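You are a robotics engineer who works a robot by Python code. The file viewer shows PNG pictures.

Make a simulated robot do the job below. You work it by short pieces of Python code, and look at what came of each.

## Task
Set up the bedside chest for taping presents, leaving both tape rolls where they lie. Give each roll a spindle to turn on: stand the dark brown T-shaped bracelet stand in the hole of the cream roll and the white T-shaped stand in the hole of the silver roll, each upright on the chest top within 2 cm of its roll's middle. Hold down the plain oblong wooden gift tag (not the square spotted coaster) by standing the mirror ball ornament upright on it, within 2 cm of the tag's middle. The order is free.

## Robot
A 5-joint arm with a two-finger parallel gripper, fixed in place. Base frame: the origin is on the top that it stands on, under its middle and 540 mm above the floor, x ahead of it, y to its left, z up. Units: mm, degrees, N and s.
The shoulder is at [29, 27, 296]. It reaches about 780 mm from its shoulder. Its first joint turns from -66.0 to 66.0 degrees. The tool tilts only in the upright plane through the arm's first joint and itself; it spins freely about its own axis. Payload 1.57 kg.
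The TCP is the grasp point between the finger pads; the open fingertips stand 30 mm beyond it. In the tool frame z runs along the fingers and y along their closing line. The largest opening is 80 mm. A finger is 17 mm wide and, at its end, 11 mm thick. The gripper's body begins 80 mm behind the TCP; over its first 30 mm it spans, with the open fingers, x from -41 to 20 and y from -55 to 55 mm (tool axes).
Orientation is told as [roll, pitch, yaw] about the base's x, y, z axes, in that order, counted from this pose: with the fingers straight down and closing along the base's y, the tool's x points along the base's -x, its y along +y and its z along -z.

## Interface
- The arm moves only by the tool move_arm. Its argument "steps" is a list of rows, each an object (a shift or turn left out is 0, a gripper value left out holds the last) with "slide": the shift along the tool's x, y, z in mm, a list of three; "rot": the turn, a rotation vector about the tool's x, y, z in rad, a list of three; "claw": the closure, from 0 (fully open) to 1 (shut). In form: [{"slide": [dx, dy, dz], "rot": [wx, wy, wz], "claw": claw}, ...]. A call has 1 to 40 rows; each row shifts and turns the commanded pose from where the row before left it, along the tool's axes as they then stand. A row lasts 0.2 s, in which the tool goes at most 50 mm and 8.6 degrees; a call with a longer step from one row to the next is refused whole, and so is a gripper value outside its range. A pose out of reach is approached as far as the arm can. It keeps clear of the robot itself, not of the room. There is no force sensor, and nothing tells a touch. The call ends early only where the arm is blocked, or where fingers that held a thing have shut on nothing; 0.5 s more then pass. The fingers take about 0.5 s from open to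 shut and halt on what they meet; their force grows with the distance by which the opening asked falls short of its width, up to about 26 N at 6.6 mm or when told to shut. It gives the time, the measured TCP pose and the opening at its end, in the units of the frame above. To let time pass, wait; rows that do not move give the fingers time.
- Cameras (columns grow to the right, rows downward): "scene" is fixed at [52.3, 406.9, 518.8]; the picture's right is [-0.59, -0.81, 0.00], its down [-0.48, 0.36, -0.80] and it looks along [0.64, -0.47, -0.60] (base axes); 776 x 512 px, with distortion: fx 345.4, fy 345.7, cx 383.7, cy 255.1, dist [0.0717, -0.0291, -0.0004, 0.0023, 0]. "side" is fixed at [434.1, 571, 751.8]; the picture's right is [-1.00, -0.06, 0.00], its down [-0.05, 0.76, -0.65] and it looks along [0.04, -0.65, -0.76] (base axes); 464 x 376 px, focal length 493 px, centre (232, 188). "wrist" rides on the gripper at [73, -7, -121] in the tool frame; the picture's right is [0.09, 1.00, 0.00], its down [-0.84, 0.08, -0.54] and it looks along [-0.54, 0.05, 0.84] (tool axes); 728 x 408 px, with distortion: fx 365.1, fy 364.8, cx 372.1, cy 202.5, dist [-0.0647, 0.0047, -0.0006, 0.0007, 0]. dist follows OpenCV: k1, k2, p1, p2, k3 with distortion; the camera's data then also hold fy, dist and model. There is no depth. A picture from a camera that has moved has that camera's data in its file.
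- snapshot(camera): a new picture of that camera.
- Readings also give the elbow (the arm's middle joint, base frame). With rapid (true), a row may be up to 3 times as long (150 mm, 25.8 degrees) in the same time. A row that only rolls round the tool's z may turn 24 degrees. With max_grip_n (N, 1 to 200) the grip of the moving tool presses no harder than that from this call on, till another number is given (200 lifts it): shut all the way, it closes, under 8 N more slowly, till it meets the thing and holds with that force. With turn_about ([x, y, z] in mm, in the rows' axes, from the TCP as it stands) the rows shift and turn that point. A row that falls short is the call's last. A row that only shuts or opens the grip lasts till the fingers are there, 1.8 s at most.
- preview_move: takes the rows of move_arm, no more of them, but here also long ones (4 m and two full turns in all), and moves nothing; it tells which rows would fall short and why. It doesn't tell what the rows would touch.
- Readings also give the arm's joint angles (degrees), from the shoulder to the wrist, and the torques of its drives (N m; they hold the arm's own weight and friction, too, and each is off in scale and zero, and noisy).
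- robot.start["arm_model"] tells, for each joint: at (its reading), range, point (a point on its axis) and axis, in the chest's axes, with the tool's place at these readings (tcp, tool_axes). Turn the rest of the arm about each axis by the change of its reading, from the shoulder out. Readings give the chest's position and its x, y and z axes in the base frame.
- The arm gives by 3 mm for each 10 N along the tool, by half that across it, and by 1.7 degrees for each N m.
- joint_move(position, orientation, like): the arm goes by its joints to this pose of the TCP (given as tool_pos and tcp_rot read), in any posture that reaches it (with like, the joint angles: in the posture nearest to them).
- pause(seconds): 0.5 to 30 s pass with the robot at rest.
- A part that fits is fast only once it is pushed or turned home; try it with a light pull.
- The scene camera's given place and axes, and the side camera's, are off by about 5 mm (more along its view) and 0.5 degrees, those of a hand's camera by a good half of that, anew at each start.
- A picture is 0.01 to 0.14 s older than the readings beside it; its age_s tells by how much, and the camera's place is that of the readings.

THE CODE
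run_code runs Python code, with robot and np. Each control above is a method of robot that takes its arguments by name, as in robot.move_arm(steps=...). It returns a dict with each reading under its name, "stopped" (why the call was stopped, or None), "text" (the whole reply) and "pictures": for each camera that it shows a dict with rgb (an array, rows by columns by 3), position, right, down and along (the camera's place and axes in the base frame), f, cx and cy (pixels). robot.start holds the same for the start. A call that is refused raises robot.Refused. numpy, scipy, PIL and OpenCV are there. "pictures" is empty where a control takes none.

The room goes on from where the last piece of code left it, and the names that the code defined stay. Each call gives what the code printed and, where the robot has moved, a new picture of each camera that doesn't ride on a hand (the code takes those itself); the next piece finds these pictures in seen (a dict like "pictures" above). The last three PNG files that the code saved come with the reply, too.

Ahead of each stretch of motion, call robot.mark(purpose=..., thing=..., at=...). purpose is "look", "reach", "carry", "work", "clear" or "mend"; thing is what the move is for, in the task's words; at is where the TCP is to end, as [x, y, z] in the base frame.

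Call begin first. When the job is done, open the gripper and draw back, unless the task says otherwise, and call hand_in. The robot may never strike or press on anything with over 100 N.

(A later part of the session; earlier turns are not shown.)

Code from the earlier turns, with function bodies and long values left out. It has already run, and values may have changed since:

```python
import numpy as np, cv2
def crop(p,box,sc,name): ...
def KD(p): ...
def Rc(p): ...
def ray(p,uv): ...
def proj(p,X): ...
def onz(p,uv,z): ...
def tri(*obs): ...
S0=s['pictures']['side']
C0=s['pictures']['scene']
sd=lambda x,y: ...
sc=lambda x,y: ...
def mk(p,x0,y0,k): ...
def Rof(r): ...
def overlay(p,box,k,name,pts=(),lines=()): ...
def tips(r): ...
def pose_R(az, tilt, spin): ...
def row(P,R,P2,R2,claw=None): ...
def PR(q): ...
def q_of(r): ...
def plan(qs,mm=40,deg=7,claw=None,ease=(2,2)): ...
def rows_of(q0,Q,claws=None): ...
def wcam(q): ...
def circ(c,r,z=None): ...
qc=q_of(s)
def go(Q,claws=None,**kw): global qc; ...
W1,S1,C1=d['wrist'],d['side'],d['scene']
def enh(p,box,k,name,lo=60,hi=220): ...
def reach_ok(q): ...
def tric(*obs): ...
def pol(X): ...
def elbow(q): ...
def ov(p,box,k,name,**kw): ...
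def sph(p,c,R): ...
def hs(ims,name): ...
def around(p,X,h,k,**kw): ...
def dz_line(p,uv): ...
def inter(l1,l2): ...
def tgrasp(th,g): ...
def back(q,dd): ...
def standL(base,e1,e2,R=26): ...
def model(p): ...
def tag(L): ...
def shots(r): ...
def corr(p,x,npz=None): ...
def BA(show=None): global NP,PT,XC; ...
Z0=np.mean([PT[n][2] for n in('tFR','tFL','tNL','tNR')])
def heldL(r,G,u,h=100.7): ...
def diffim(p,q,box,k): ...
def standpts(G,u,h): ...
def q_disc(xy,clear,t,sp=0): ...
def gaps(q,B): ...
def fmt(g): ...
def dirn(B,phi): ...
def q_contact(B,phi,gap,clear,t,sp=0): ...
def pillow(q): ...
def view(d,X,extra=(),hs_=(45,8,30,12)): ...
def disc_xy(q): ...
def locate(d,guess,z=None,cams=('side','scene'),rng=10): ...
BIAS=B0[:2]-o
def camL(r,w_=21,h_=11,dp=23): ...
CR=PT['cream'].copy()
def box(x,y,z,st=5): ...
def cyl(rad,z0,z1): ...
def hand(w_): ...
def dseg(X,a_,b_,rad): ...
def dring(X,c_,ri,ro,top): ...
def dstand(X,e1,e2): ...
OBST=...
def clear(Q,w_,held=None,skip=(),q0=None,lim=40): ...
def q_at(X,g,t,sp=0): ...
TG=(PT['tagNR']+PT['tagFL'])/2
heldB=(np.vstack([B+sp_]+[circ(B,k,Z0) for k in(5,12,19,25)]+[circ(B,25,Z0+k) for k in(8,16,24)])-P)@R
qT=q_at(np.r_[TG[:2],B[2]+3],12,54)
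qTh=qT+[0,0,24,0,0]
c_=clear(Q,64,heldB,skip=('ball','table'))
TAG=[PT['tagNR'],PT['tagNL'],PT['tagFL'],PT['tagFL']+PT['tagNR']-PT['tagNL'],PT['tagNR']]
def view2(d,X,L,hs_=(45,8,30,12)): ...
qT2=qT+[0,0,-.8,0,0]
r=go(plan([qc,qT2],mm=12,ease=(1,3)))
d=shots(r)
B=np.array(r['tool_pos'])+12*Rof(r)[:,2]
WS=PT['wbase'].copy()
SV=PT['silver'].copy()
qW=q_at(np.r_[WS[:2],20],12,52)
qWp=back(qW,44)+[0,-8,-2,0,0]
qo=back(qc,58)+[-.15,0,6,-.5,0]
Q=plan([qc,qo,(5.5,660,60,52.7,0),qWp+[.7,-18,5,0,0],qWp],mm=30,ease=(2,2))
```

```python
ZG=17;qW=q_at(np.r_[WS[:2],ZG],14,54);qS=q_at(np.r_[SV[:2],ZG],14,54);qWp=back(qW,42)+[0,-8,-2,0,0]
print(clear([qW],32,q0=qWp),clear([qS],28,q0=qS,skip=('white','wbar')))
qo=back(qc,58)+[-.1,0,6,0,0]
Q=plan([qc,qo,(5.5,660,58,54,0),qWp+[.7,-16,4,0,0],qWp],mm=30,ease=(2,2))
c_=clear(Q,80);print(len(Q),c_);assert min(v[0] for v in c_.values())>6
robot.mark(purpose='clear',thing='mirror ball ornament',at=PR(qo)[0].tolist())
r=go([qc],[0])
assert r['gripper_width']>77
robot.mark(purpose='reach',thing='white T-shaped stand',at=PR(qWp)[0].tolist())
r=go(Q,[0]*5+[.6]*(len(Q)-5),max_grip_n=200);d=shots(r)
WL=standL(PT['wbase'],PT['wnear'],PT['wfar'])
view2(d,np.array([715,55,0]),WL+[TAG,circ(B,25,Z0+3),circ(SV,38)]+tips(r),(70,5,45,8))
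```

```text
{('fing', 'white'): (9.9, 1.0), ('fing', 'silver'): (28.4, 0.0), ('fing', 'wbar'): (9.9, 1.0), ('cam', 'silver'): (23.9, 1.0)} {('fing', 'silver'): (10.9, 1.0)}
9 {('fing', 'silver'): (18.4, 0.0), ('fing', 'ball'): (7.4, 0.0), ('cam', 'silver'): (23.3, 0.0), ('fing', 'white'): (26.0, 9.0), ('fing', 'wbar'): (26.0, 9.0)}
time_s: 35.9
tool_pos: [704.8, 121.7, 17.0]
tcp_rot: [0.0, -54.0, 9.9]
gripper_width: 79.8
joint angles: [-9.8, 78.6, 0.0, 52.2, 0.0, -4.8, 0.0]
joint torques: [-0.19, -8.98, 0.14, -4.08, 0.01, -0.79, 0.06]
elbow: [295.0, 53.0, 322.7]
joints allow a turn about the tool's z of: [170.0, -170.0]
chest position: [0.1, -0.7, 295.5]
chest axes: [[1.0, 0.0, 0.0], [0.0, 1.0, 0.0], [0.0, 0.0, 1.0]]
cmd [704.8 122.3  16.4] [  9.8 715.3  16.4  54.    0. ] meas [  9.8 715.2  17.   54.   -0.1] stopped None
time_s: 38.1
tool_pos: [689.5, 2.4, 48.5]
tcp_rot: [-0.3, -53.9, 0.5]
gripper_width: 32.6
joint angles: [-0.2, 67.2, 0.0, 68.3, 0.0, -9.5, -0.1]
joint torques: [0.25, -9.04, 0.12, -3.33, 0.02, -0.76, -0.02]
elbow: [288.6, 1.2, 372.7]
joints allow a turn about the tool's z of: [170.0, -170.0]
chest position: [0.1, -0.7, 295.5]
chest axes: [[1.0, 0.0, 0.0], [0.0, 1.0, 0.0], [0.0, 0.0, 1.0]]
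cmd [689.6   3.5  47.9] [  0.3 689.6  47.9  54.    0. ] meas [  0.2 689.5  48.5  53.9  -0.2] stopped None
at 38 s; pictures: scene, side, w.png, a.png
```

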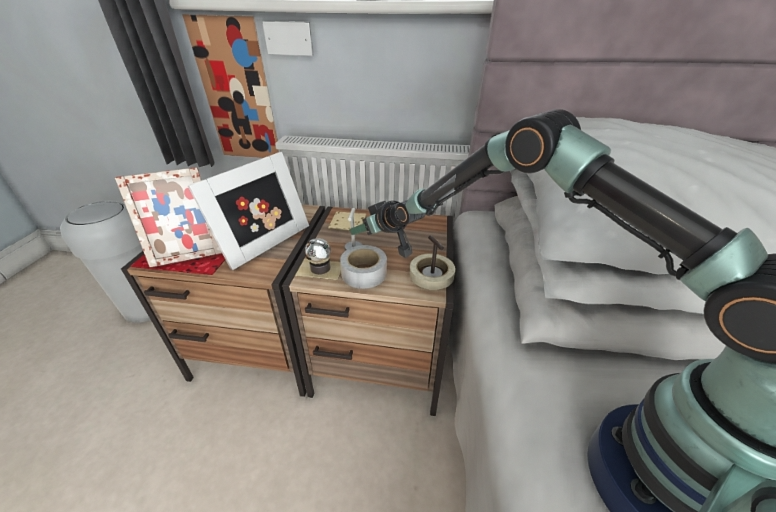

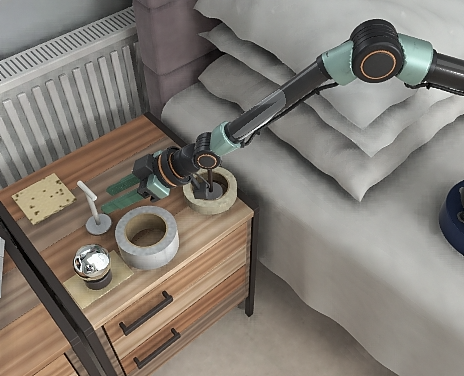

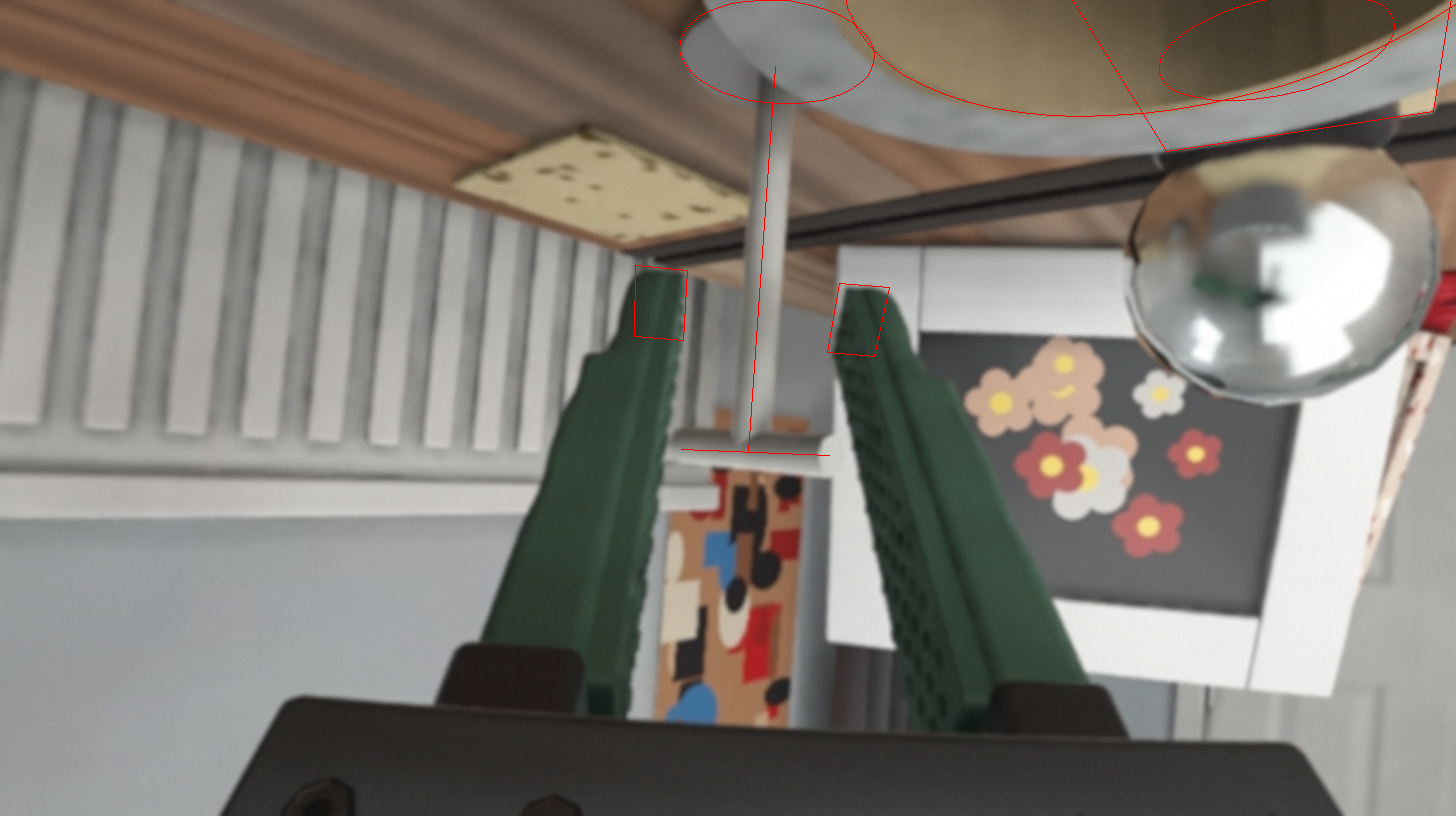

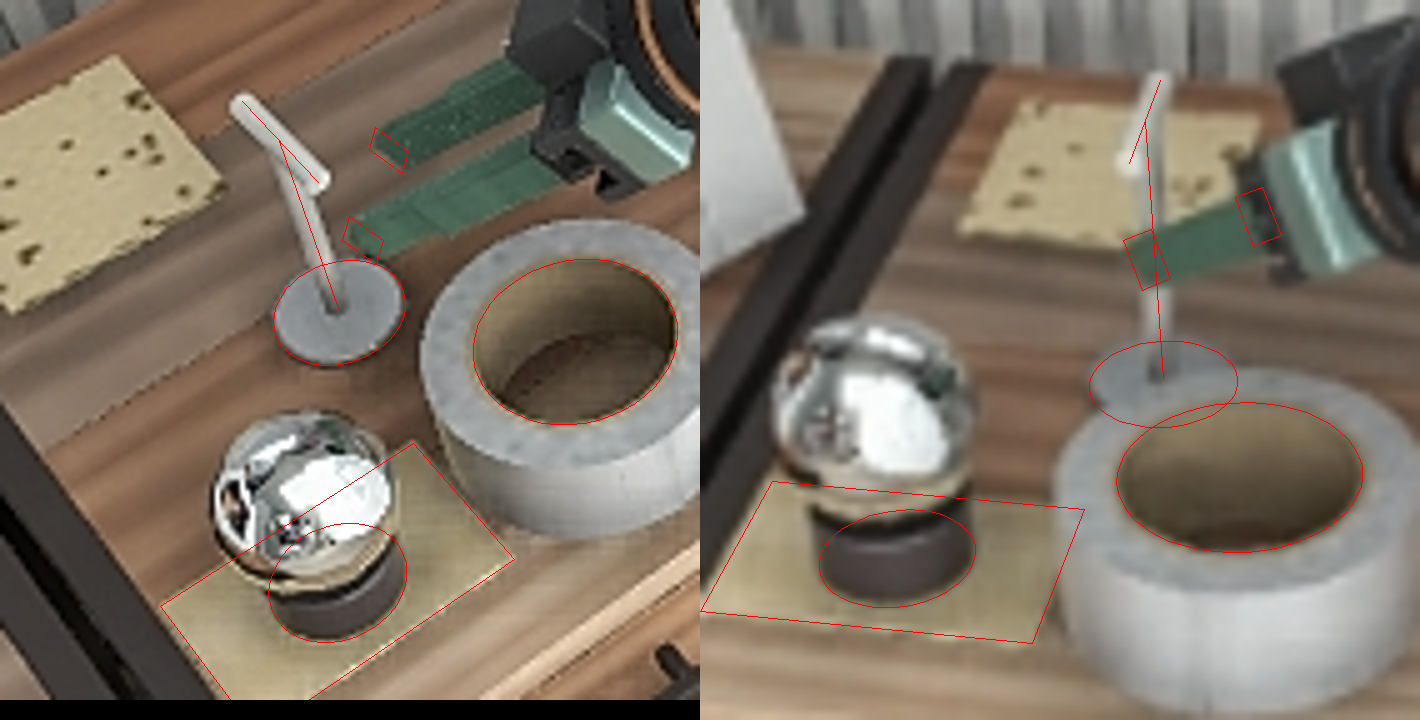

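```python
qW[0]+=.08
Q=plan([qc,qW],mm=18,ease=(1,2))
robot.mark(purpose='reach',thing='white T-shaped stand',at=PR(qW)[0].tolist())
r=go(np.vstack([Q,qW,qW]),[.6]*(len(Q)+1)+[1]);d=shots(r);dW=d
view2(d,np.array([715,25,10]),WL+[circ(SV,38)]+tips(r),(60,6,40,9))
```

```text
time_s: 39.9
tool_pos: [731.6, 3.8, 25.8]
tcp_rot: [-0.3, -53.9, 0.5]
gripper_width: 9.1
joint angles: [-0.3, 81.8, 0.0, 43.9, 0.0, 0.4, -0.1]
joint torques: [0.22, -9.45, 0.13, -3.55, 0.03, -0.68, 0.05]
elbow: [298.8, 3.0, 310.5]
joints allow a turn about the tool's z of: [170.0, -170.0]
chest position: [0.1, -0.7, 295.5]
chest axes: [[1.0, 0.0, 0.0], [0.0, 1.0, 0.0], [0.0, 0.0, 1.0]]
cmd [731.5   4.7  25.2] [  0.4 731.6  25.2  54.    0. ] meas [  0.3 731.6  25.8  53.9  -0.1] stopped None
at 40 s; pictures: scene, side, w.png, a.png
```

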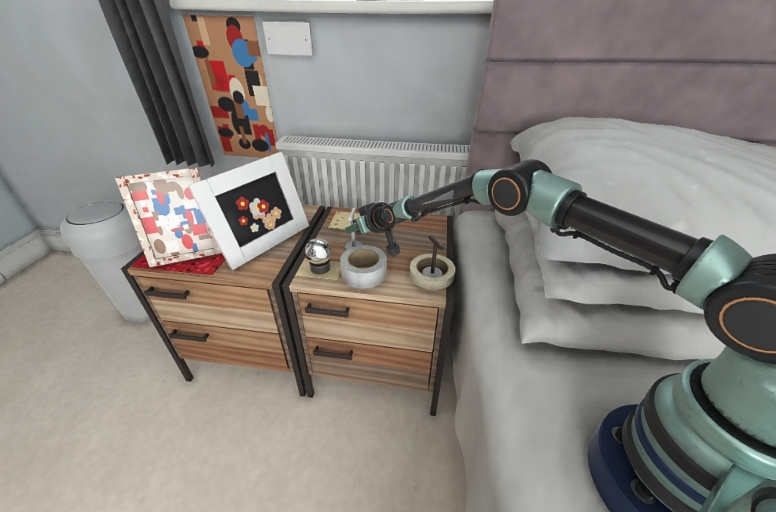

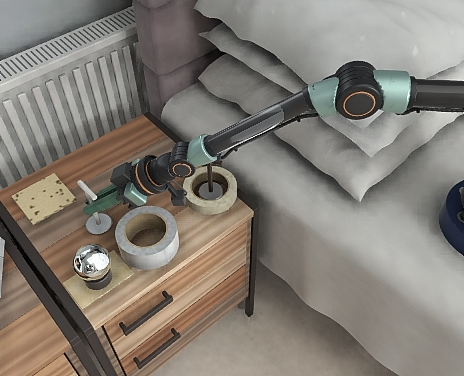

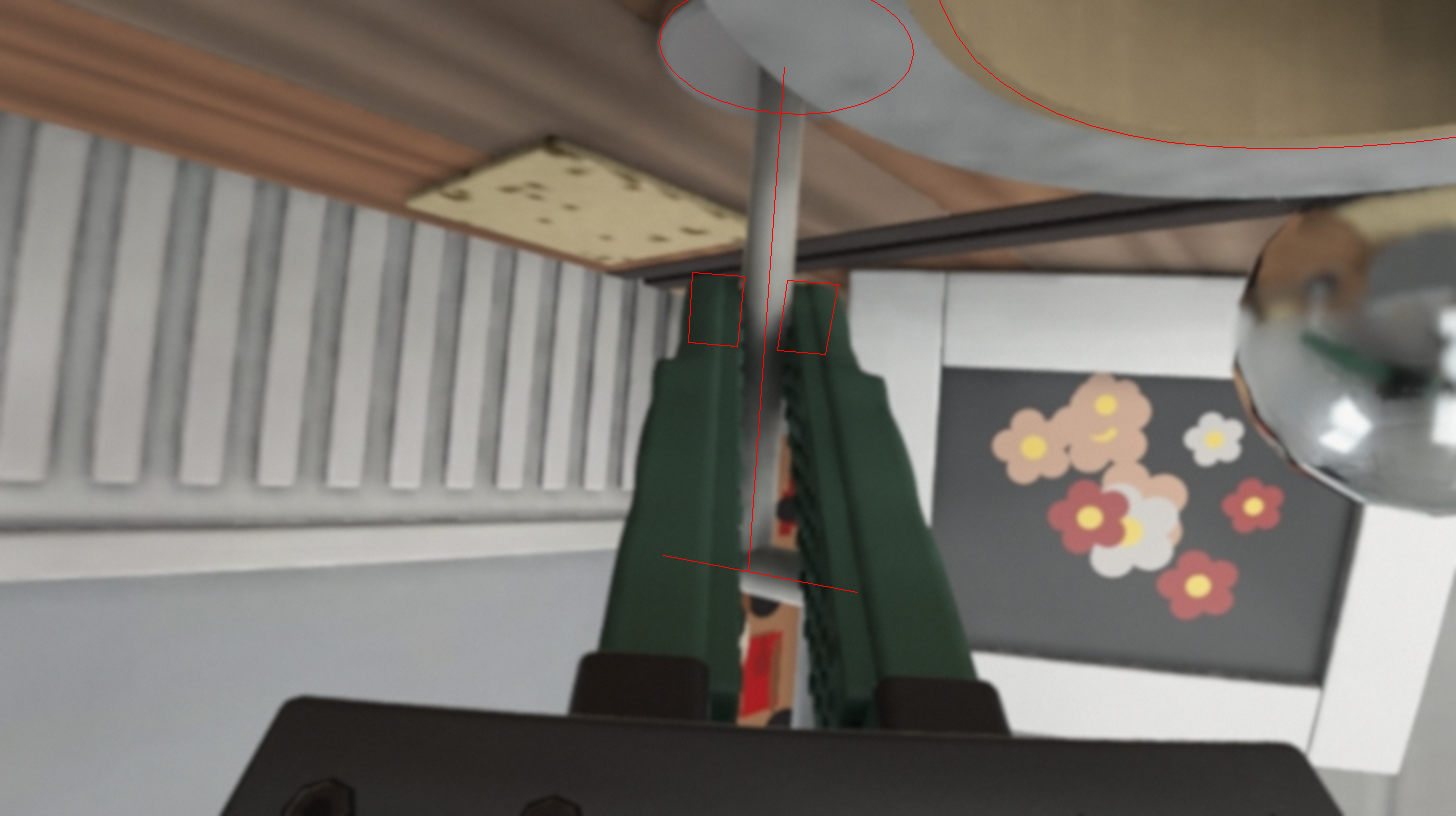

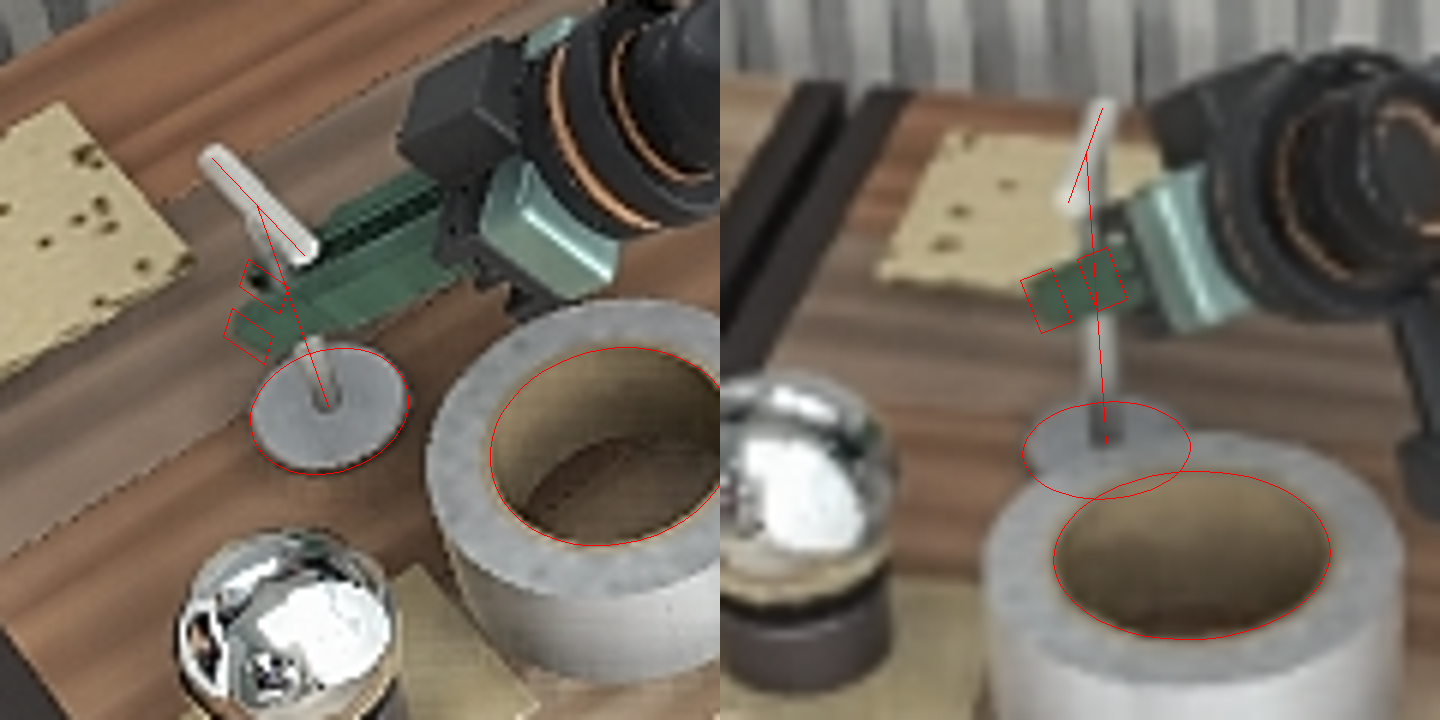

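```python
P,R=np.array(r['tool_pos']),Rof(r)
WLt=[(np.array(l)-P)@R for l in WL]
heldW=(np.vstack([circ(WS,k,Z0) for k in(8,17,26.5)]+[circ(WS,26.5,Z0+6),np.linspace(PT['wnear'],PT['wfar'],10)])-P)@R
qS=q_at(np.r_[SV[:2],ZG],14,54)+[.06,0,0,0,0];qSh=qS+[0,0,63,0,0]
Q=plan([qc,qc+[.05,-3,48,0,0],(1.6,690,99,54,0),qSh],mm=28,ease=(2,2))
c_=clear(Q,9,heldW,skip=('white','wbar','table'));print(len(Q),c_);assert min(v[0] for v in c_.values())>10
print(clear([qS],9,heldW,skip=('white','wbar','table'),q0=qSh))
robot.mark(purpose='carry',thing='white T-shaped stand',at=PR(qSh)[0].tolist())
r=go(Q);d=shots(r)
HW=lambda r:[np.array(r['tool_pos'])+l@Rof(r).T for l in WLt]
view2(d,SV+[0,0,30],HW(r)+[circ(SV,38)],(50,7,35,10))
```

```text
9 {('fing', 'silver'): (34.3, 0.0), ('cam', 'silver'): (23.9, 0.0), ('held', 'silver'): (17.2, 8.25)}
{('held', 'silver'): (10.7, 1.0), ('fing', 'silver'): (18.3, 1.0)}
time_s: 42.1
tool_pos: [622.2, 40.4, 87.9]
tcp_rot: [-0.4, -54.1, 4.3]
gripper_width: 9.1
joint angles: [-3.7, 49.8, 0.0, 94.0, 0.0, -17.8, -0.3]
joint torques: [-0.28, -8.26, 0.09, -3.79, 0.01, -0.82, 0.06]
elbow: [253.3, 16.3, 442.4]
joints allow a turn about the tool's z of: [170.0, -170.0]
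chest position: [0.1, -0.7, 295.5]
chest axes: [[1.0, 0.0, 0.0], [0.0, 1.0, 0.0], [0.0, 0.0, 1.0]]
cmd [623.6  42.   88.2] [  3.9 625.   88.2  54.    0. ] meas [  3.7 623.5  87.9  54.1  -0.3] stopped None
at 42 s; pictures: scene, side, w.png, a.png
```

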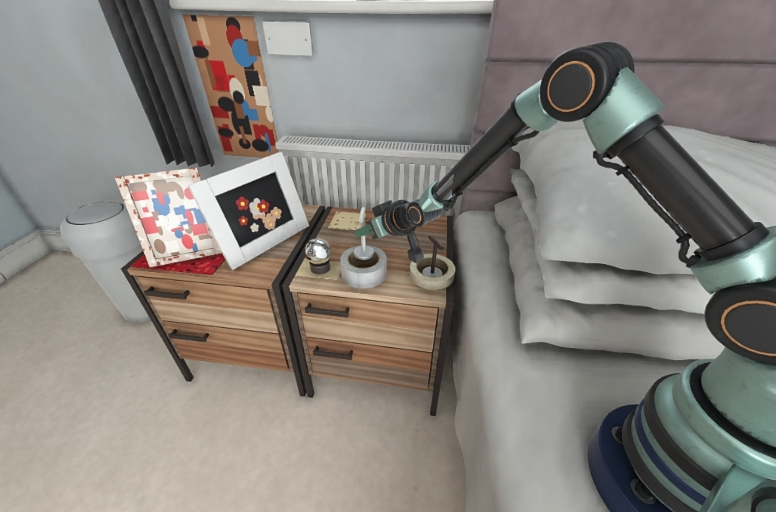

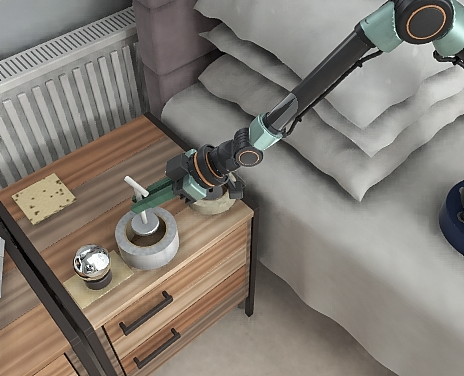

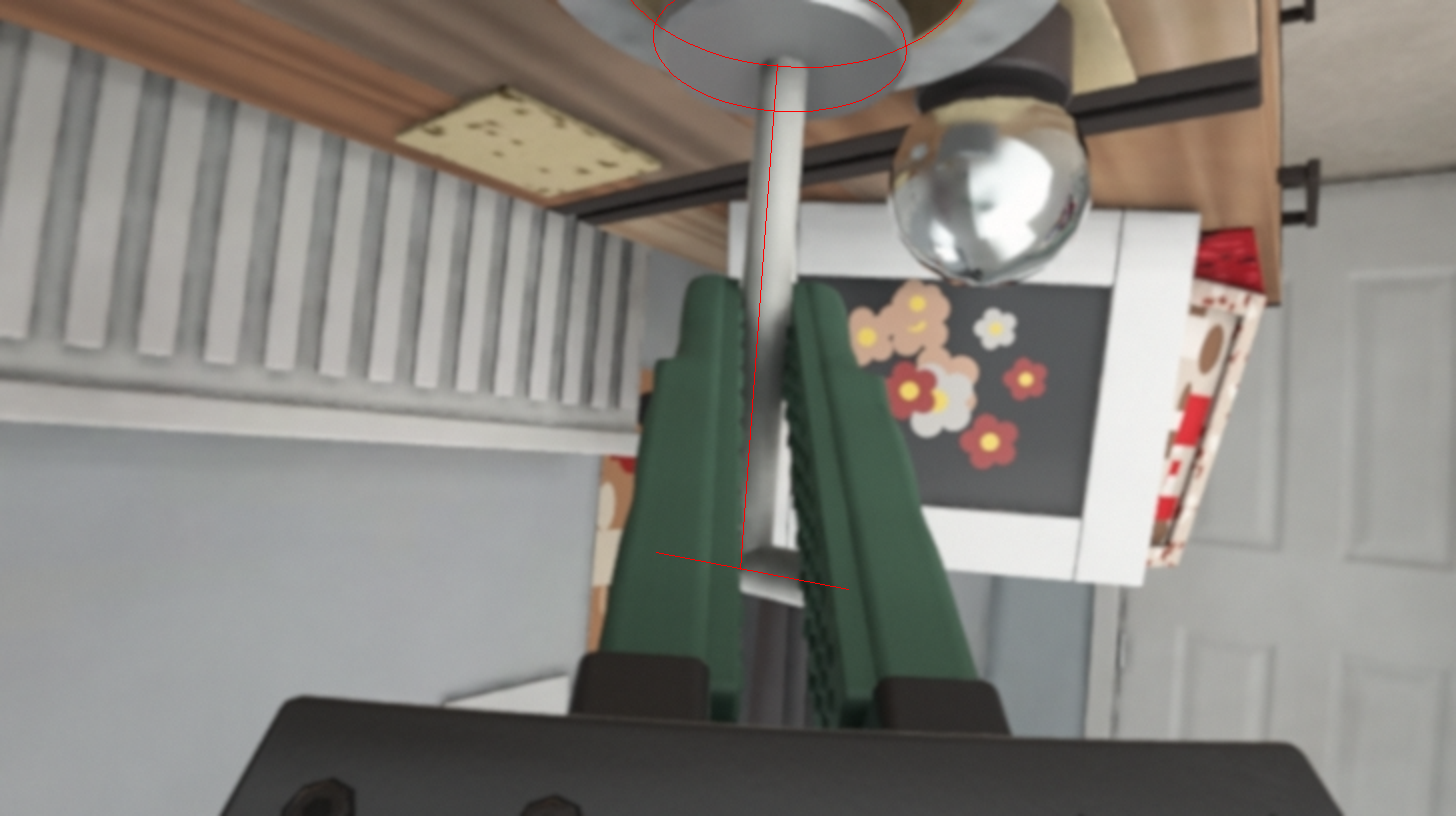

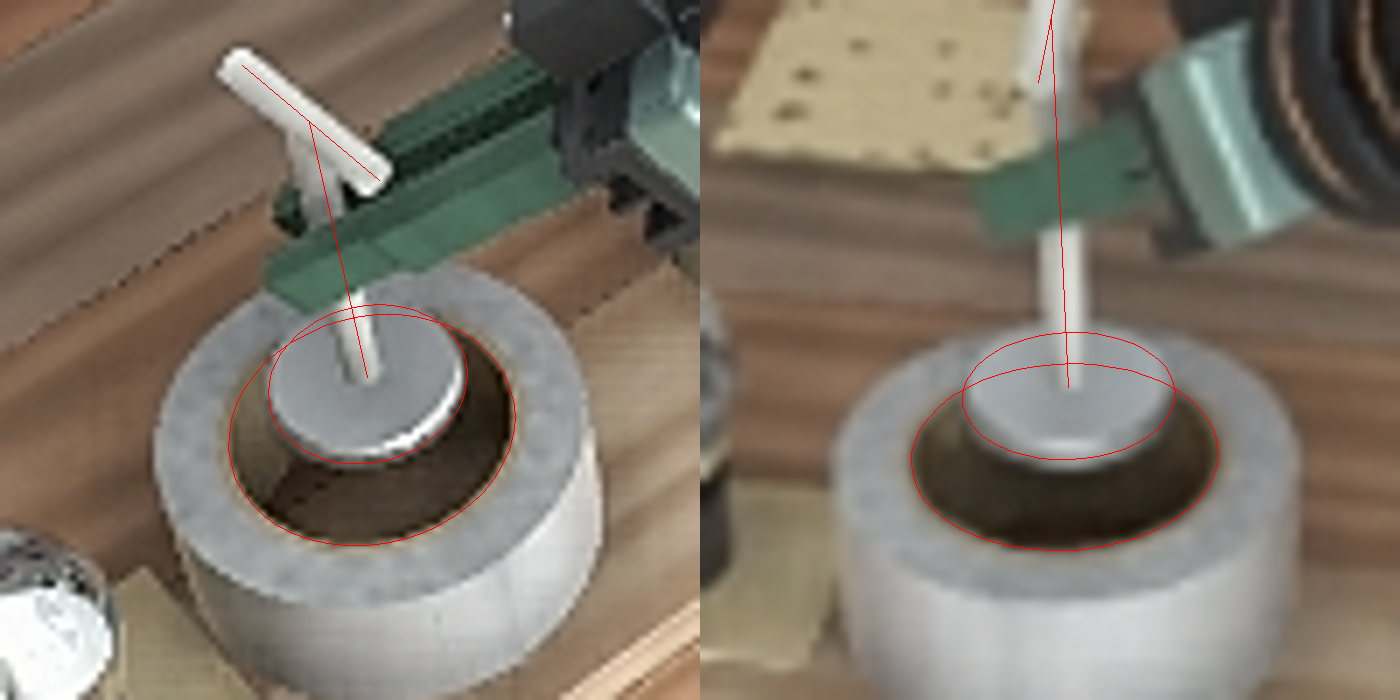

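```python
qS2=qS+[0,0,-.4,0,0]
robot.mark(purpose='carry',thing='white T-shaped stand',at=PR(qS2)[0].tolist())
r=go(plan([qc,qS2],mm=18,ease=(1,3)));d=shots(r)
view2(d,SV+[0,0,10],HW(r)+[circ(SV,38)],(50,7,35,10))
e1,e2=HW(r)[2];OBST['white']=lambda X:dstand(X,e1,e2);del OBST['wbar']
qo=back(qc,30)+[0,-12,-2,0,0];qe=np.array([7,525,150,42,0.])
Q=plan([qc,qo,qo+[.3,-25,22,-1,0],qe],mm=32,ease=(2,2));print(len(Q),clear(Q,28))
```

```text
time_s: 44.1
tool_pos: [623.5, 41.0, 25.1]
tcp_rot: [-0.3, -54.1, 4.2]
gripper_width: 9.1
joint angles: [-3.8, 61.0, 0.0, 88.6, 0.0, -23.7, -0.2]
joint torques: [-0.74, -6.76, 0.12, -1.83, 0.03, -0.4, 0.0]
elbow: [273.3, 16.2, 399.2]
joints allow a turn about the tool's z of: [170.0, -170.0]
chest position: [0.1, -0.7, 295.5]
chest axes: [[1.0, 0.0, 0.0], [0.0, 1.0, 0.0], [0.0, 0.0, 1.0]]
cmd [623.6  42.   24.8] [  3.9 625.   24.8  54.    0. ] meas [  3.8 624.8  25.1  54.1  -0.3] stopped None
8 {('fing', 'white'): (8.5, 0.0), ('fing', 'silver'): (10.2, 0.0)}
at 44 s; pictures: scene, side, w.png, a.png
```

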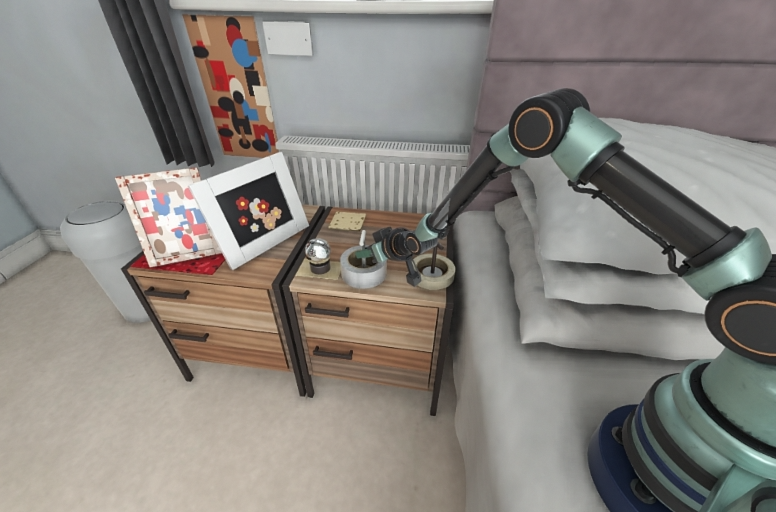

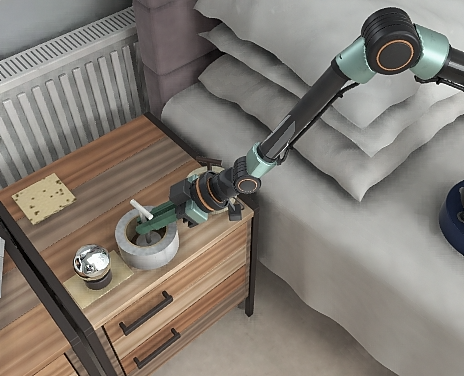

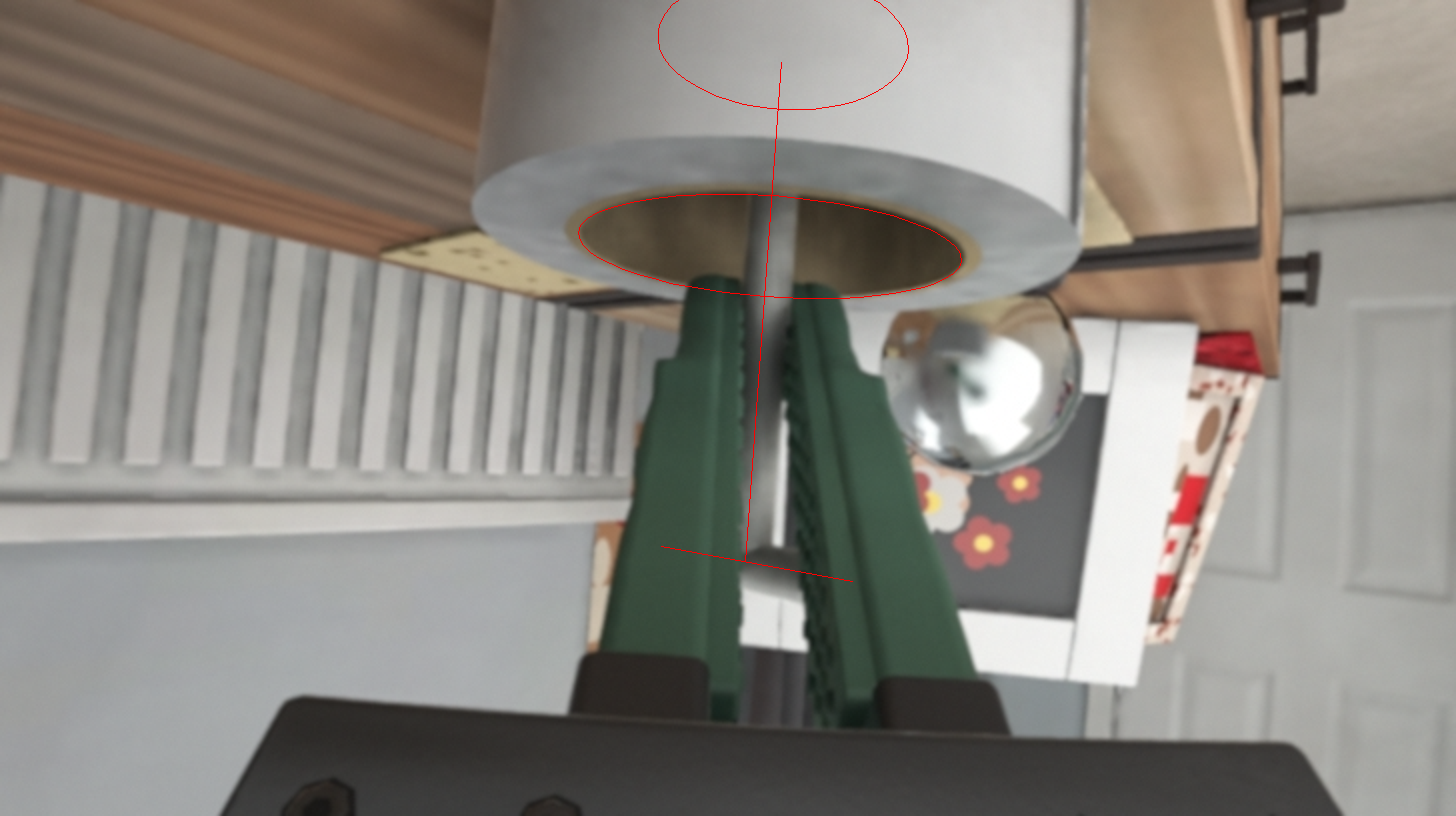

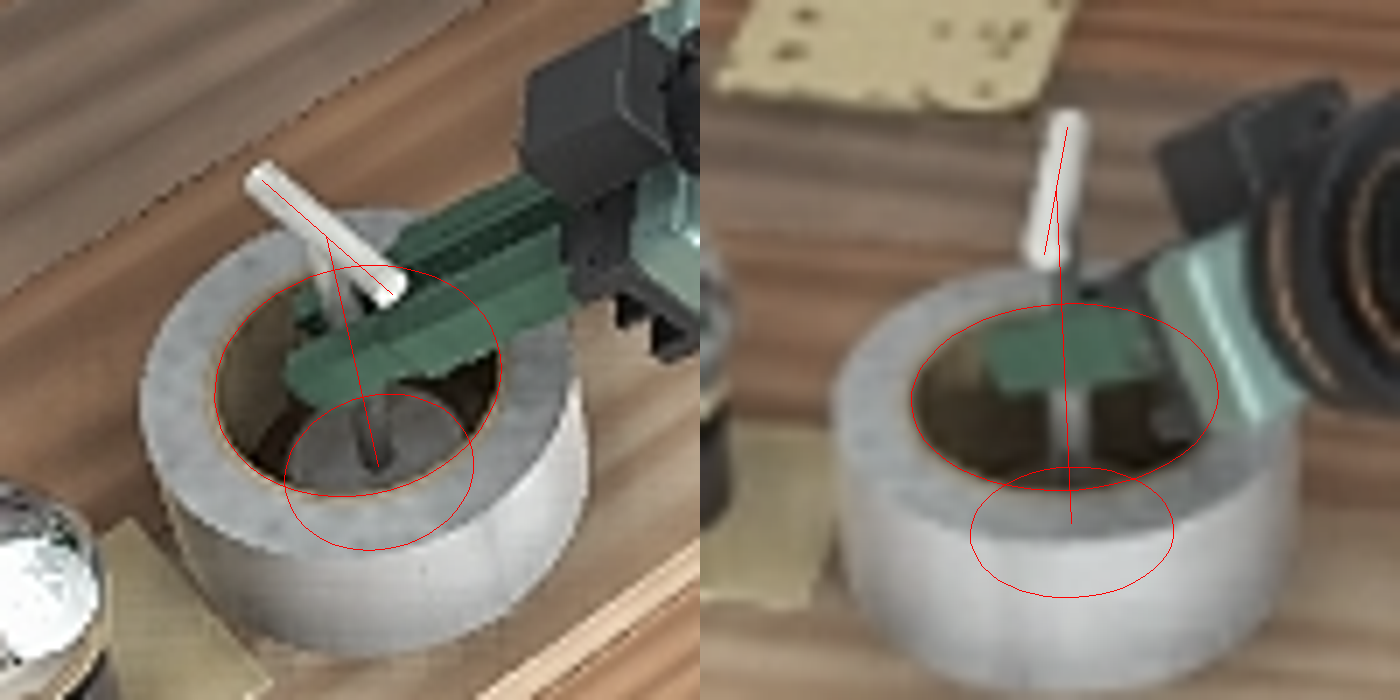

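```python
qe=np.array([8,470,185,26,0.])
Q=plan([qc,qo,qo+[.3,-25,22,-2,0],qe],mm=34,ease=(2,2));c_=clear(Q,28);c2=clear(Q[4:],80,q0=Q[3]);print(len(Q),c_,c2,min(pillow(q) for q in Q))
assert min(v[0] for v in list(c_.values())+list(c2.values()))>6
robot.mark(purpose='clear',thing='white T-shaped stand',at=PR(qe)[0].tolist())
r=go([qc],[.65]);assert r['gripper_width']>24
r=go(Q,[.65]*4+[0]*(len(Q)-4));d=shots(r)
Bf=locate(d,B,z=Z0+3)+BIAS;print('ball',Bf,'tag',TG[:2],np.linalg.norm(Bf-TG[:2]))
L=[TAG,circ(SV,38),circ(CR,38),[np.r_[SV[:2],Z0],np.r_[SV[:2],62]],[np.r_[CR[:2],Z0],np.r_[CR[:2],52]],circ(TG,25)]
ov(d['wrist'],(0,0,728,408),2,'w.png',lines=L)
hs([ov(d['side'],(50,140,260,320),4,None,lines=L),ov(d['scene'],(285,200,465,305),5,None,lines=L)],'a.png')
hs([diffim(d['side'],S0,(0,0,464,376),2),diffim(d['scene'],C0,(40,100,480,430),2)],'b.png')
```

```text
9 {('fing', 'white'): (8.5, 0.0), ('fing', 'silver'): (10.2, 0.0)} {} 103.6
time_s: 45.4
tool_pos: [623.2, 41.2, 25.0]
tcp_rot: [-0.1, -54.0, 3.9]
gripper_width: 28.0
joint angles: [-3.8, 60.9, 0.0, 88.6, 0.0, -23.6, -0.1]
joint torques: [0.06, -8.25, 0.13, -2.8, 0.01, -0.64, 0.02]
elbow: [273.3, 16.2, 399.2]
joints allow a turn about the tool's z of: [170.0, -170.0]
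chest position: [0.1, -0.7, 295.5]
chest axes: [[1.0, 0.0, 0.0], [0.0, 1.0, 0.0], [0.0, 0.0, 1.0]]
cmd [623.6  42.   24.8] [  3.9 625.   24.8  54.    0. ] meas [  3.8 624.6  25.   54.   -0.1] stopped None
time_s: 47.8
tool_pos: [466.0, 64.7, 185.7]
tcp_rot: [0.0, -25.9, 7.8]
gripper_width: 79.0
joint angles: [-7.9, 12.8, 0.0, 114.1, 0.0, 27.1, 0.0]
joint torques: [-0.14, -4.87, 0.17, -3.65, 0.0, -0.45, 0.04]
elbow: [121.4, 18.8, 541.2]
joints allow a turn about the tool's z of: [170.0, -170.0]
chest position: [0.1, -0.7, 295.5]
chest axes: [[1.0, 0.0, 0.0], [0.0, 1.0, 0.0], [0.0, 0.0, 1.0]]
cmd [465.4  65.4 185. ] [  8. 470. 185.  26.   0.] meas [  7.9 470.5 185.7  25.9   0.1] stopped None
ball [714.8 124.9] tag [714.3 124. ] 0.9919896673306174
at 48 s; pictures: scene, side, w.png, a.png, b.png
```

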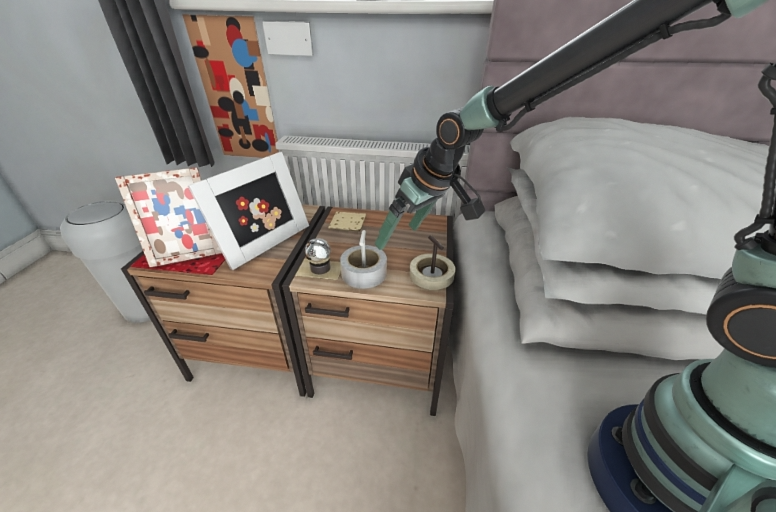

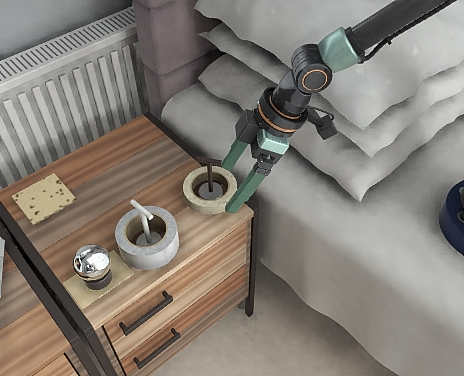

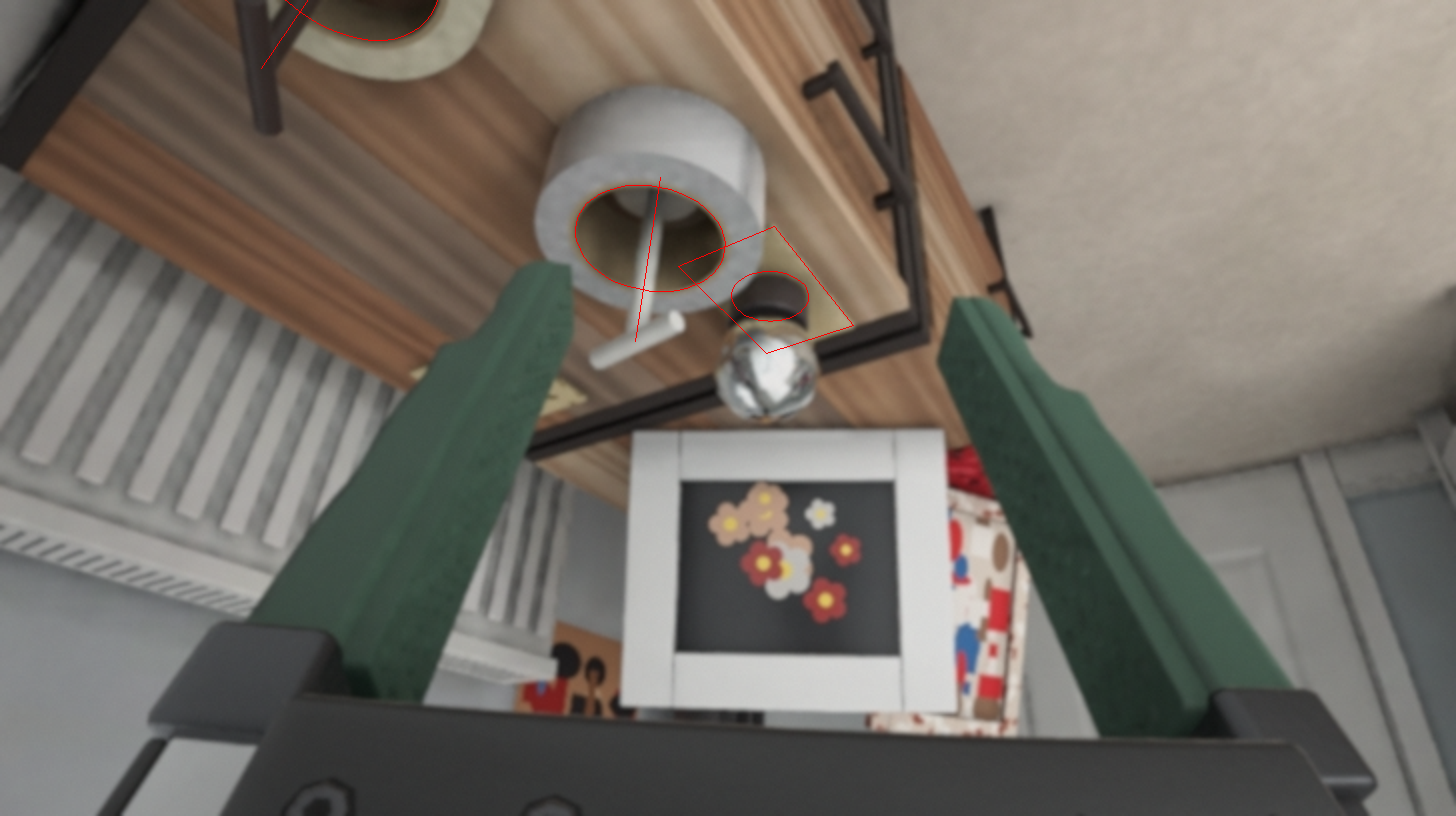

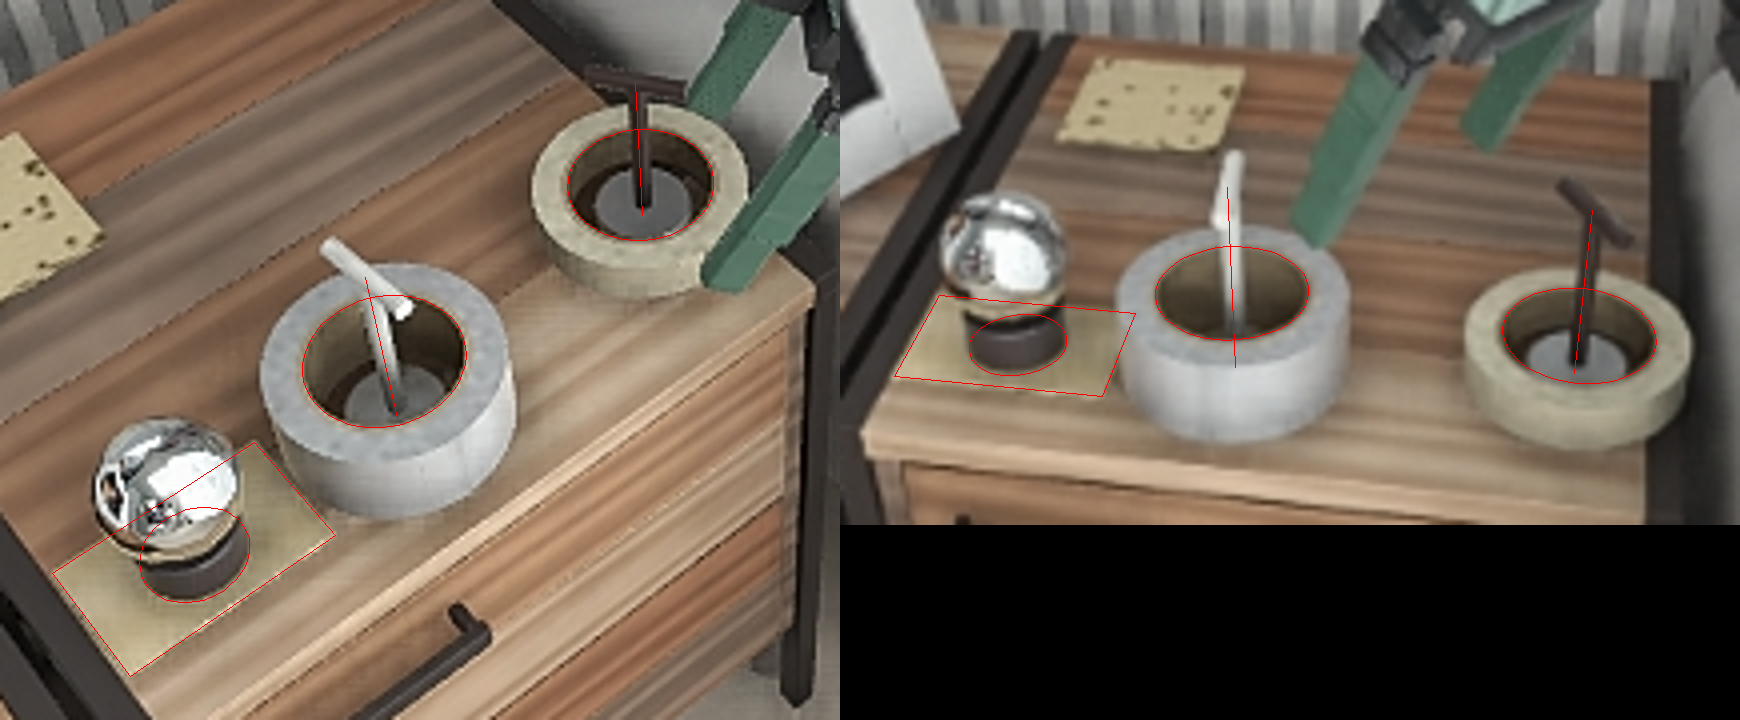

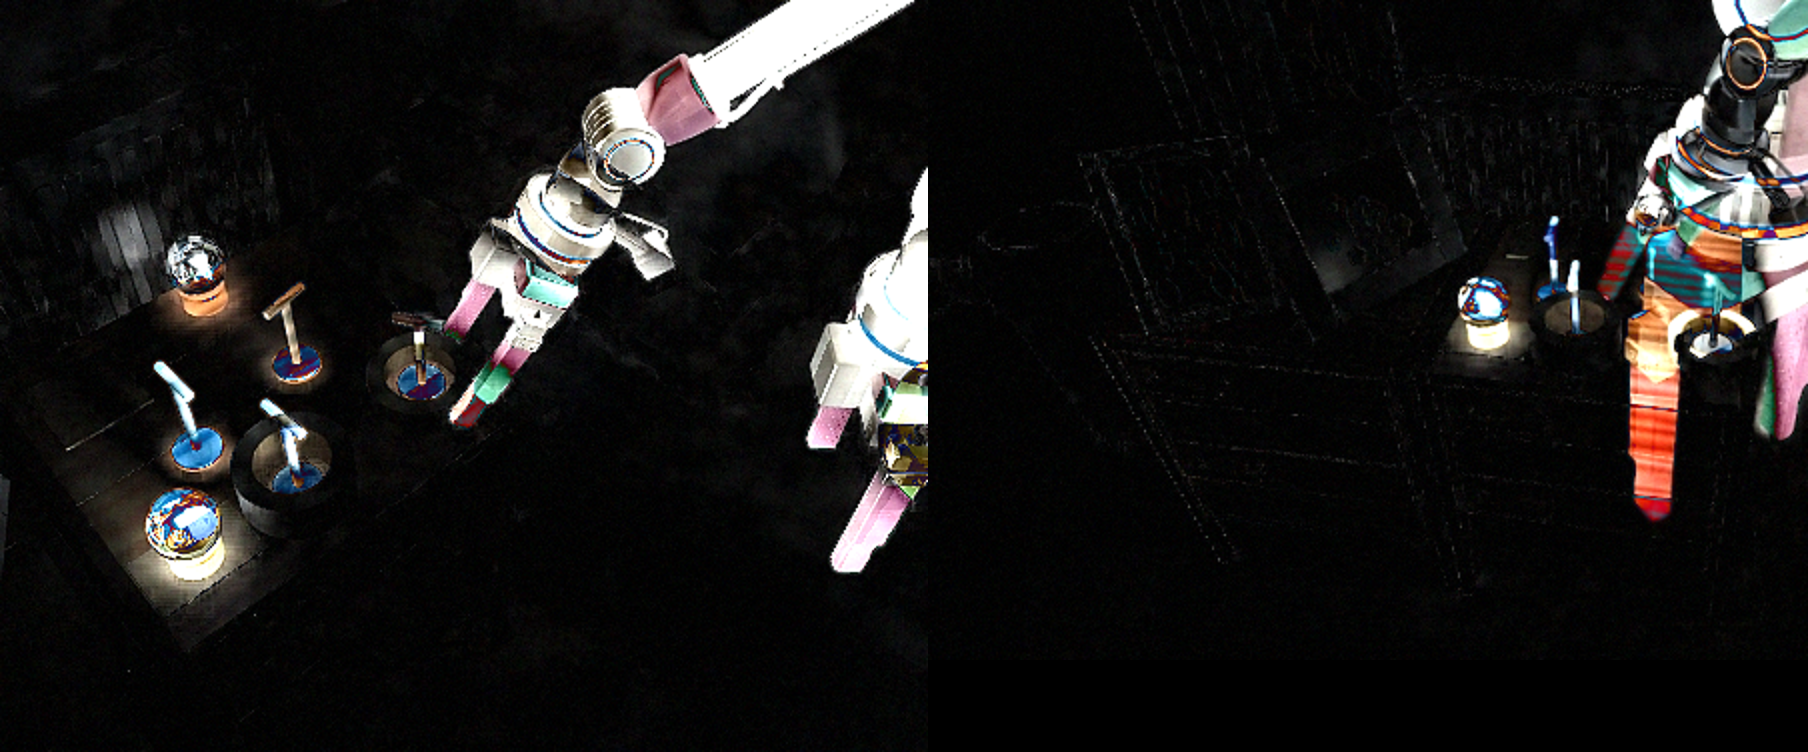

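Request:
hand_in()

```text
Handed in.
```

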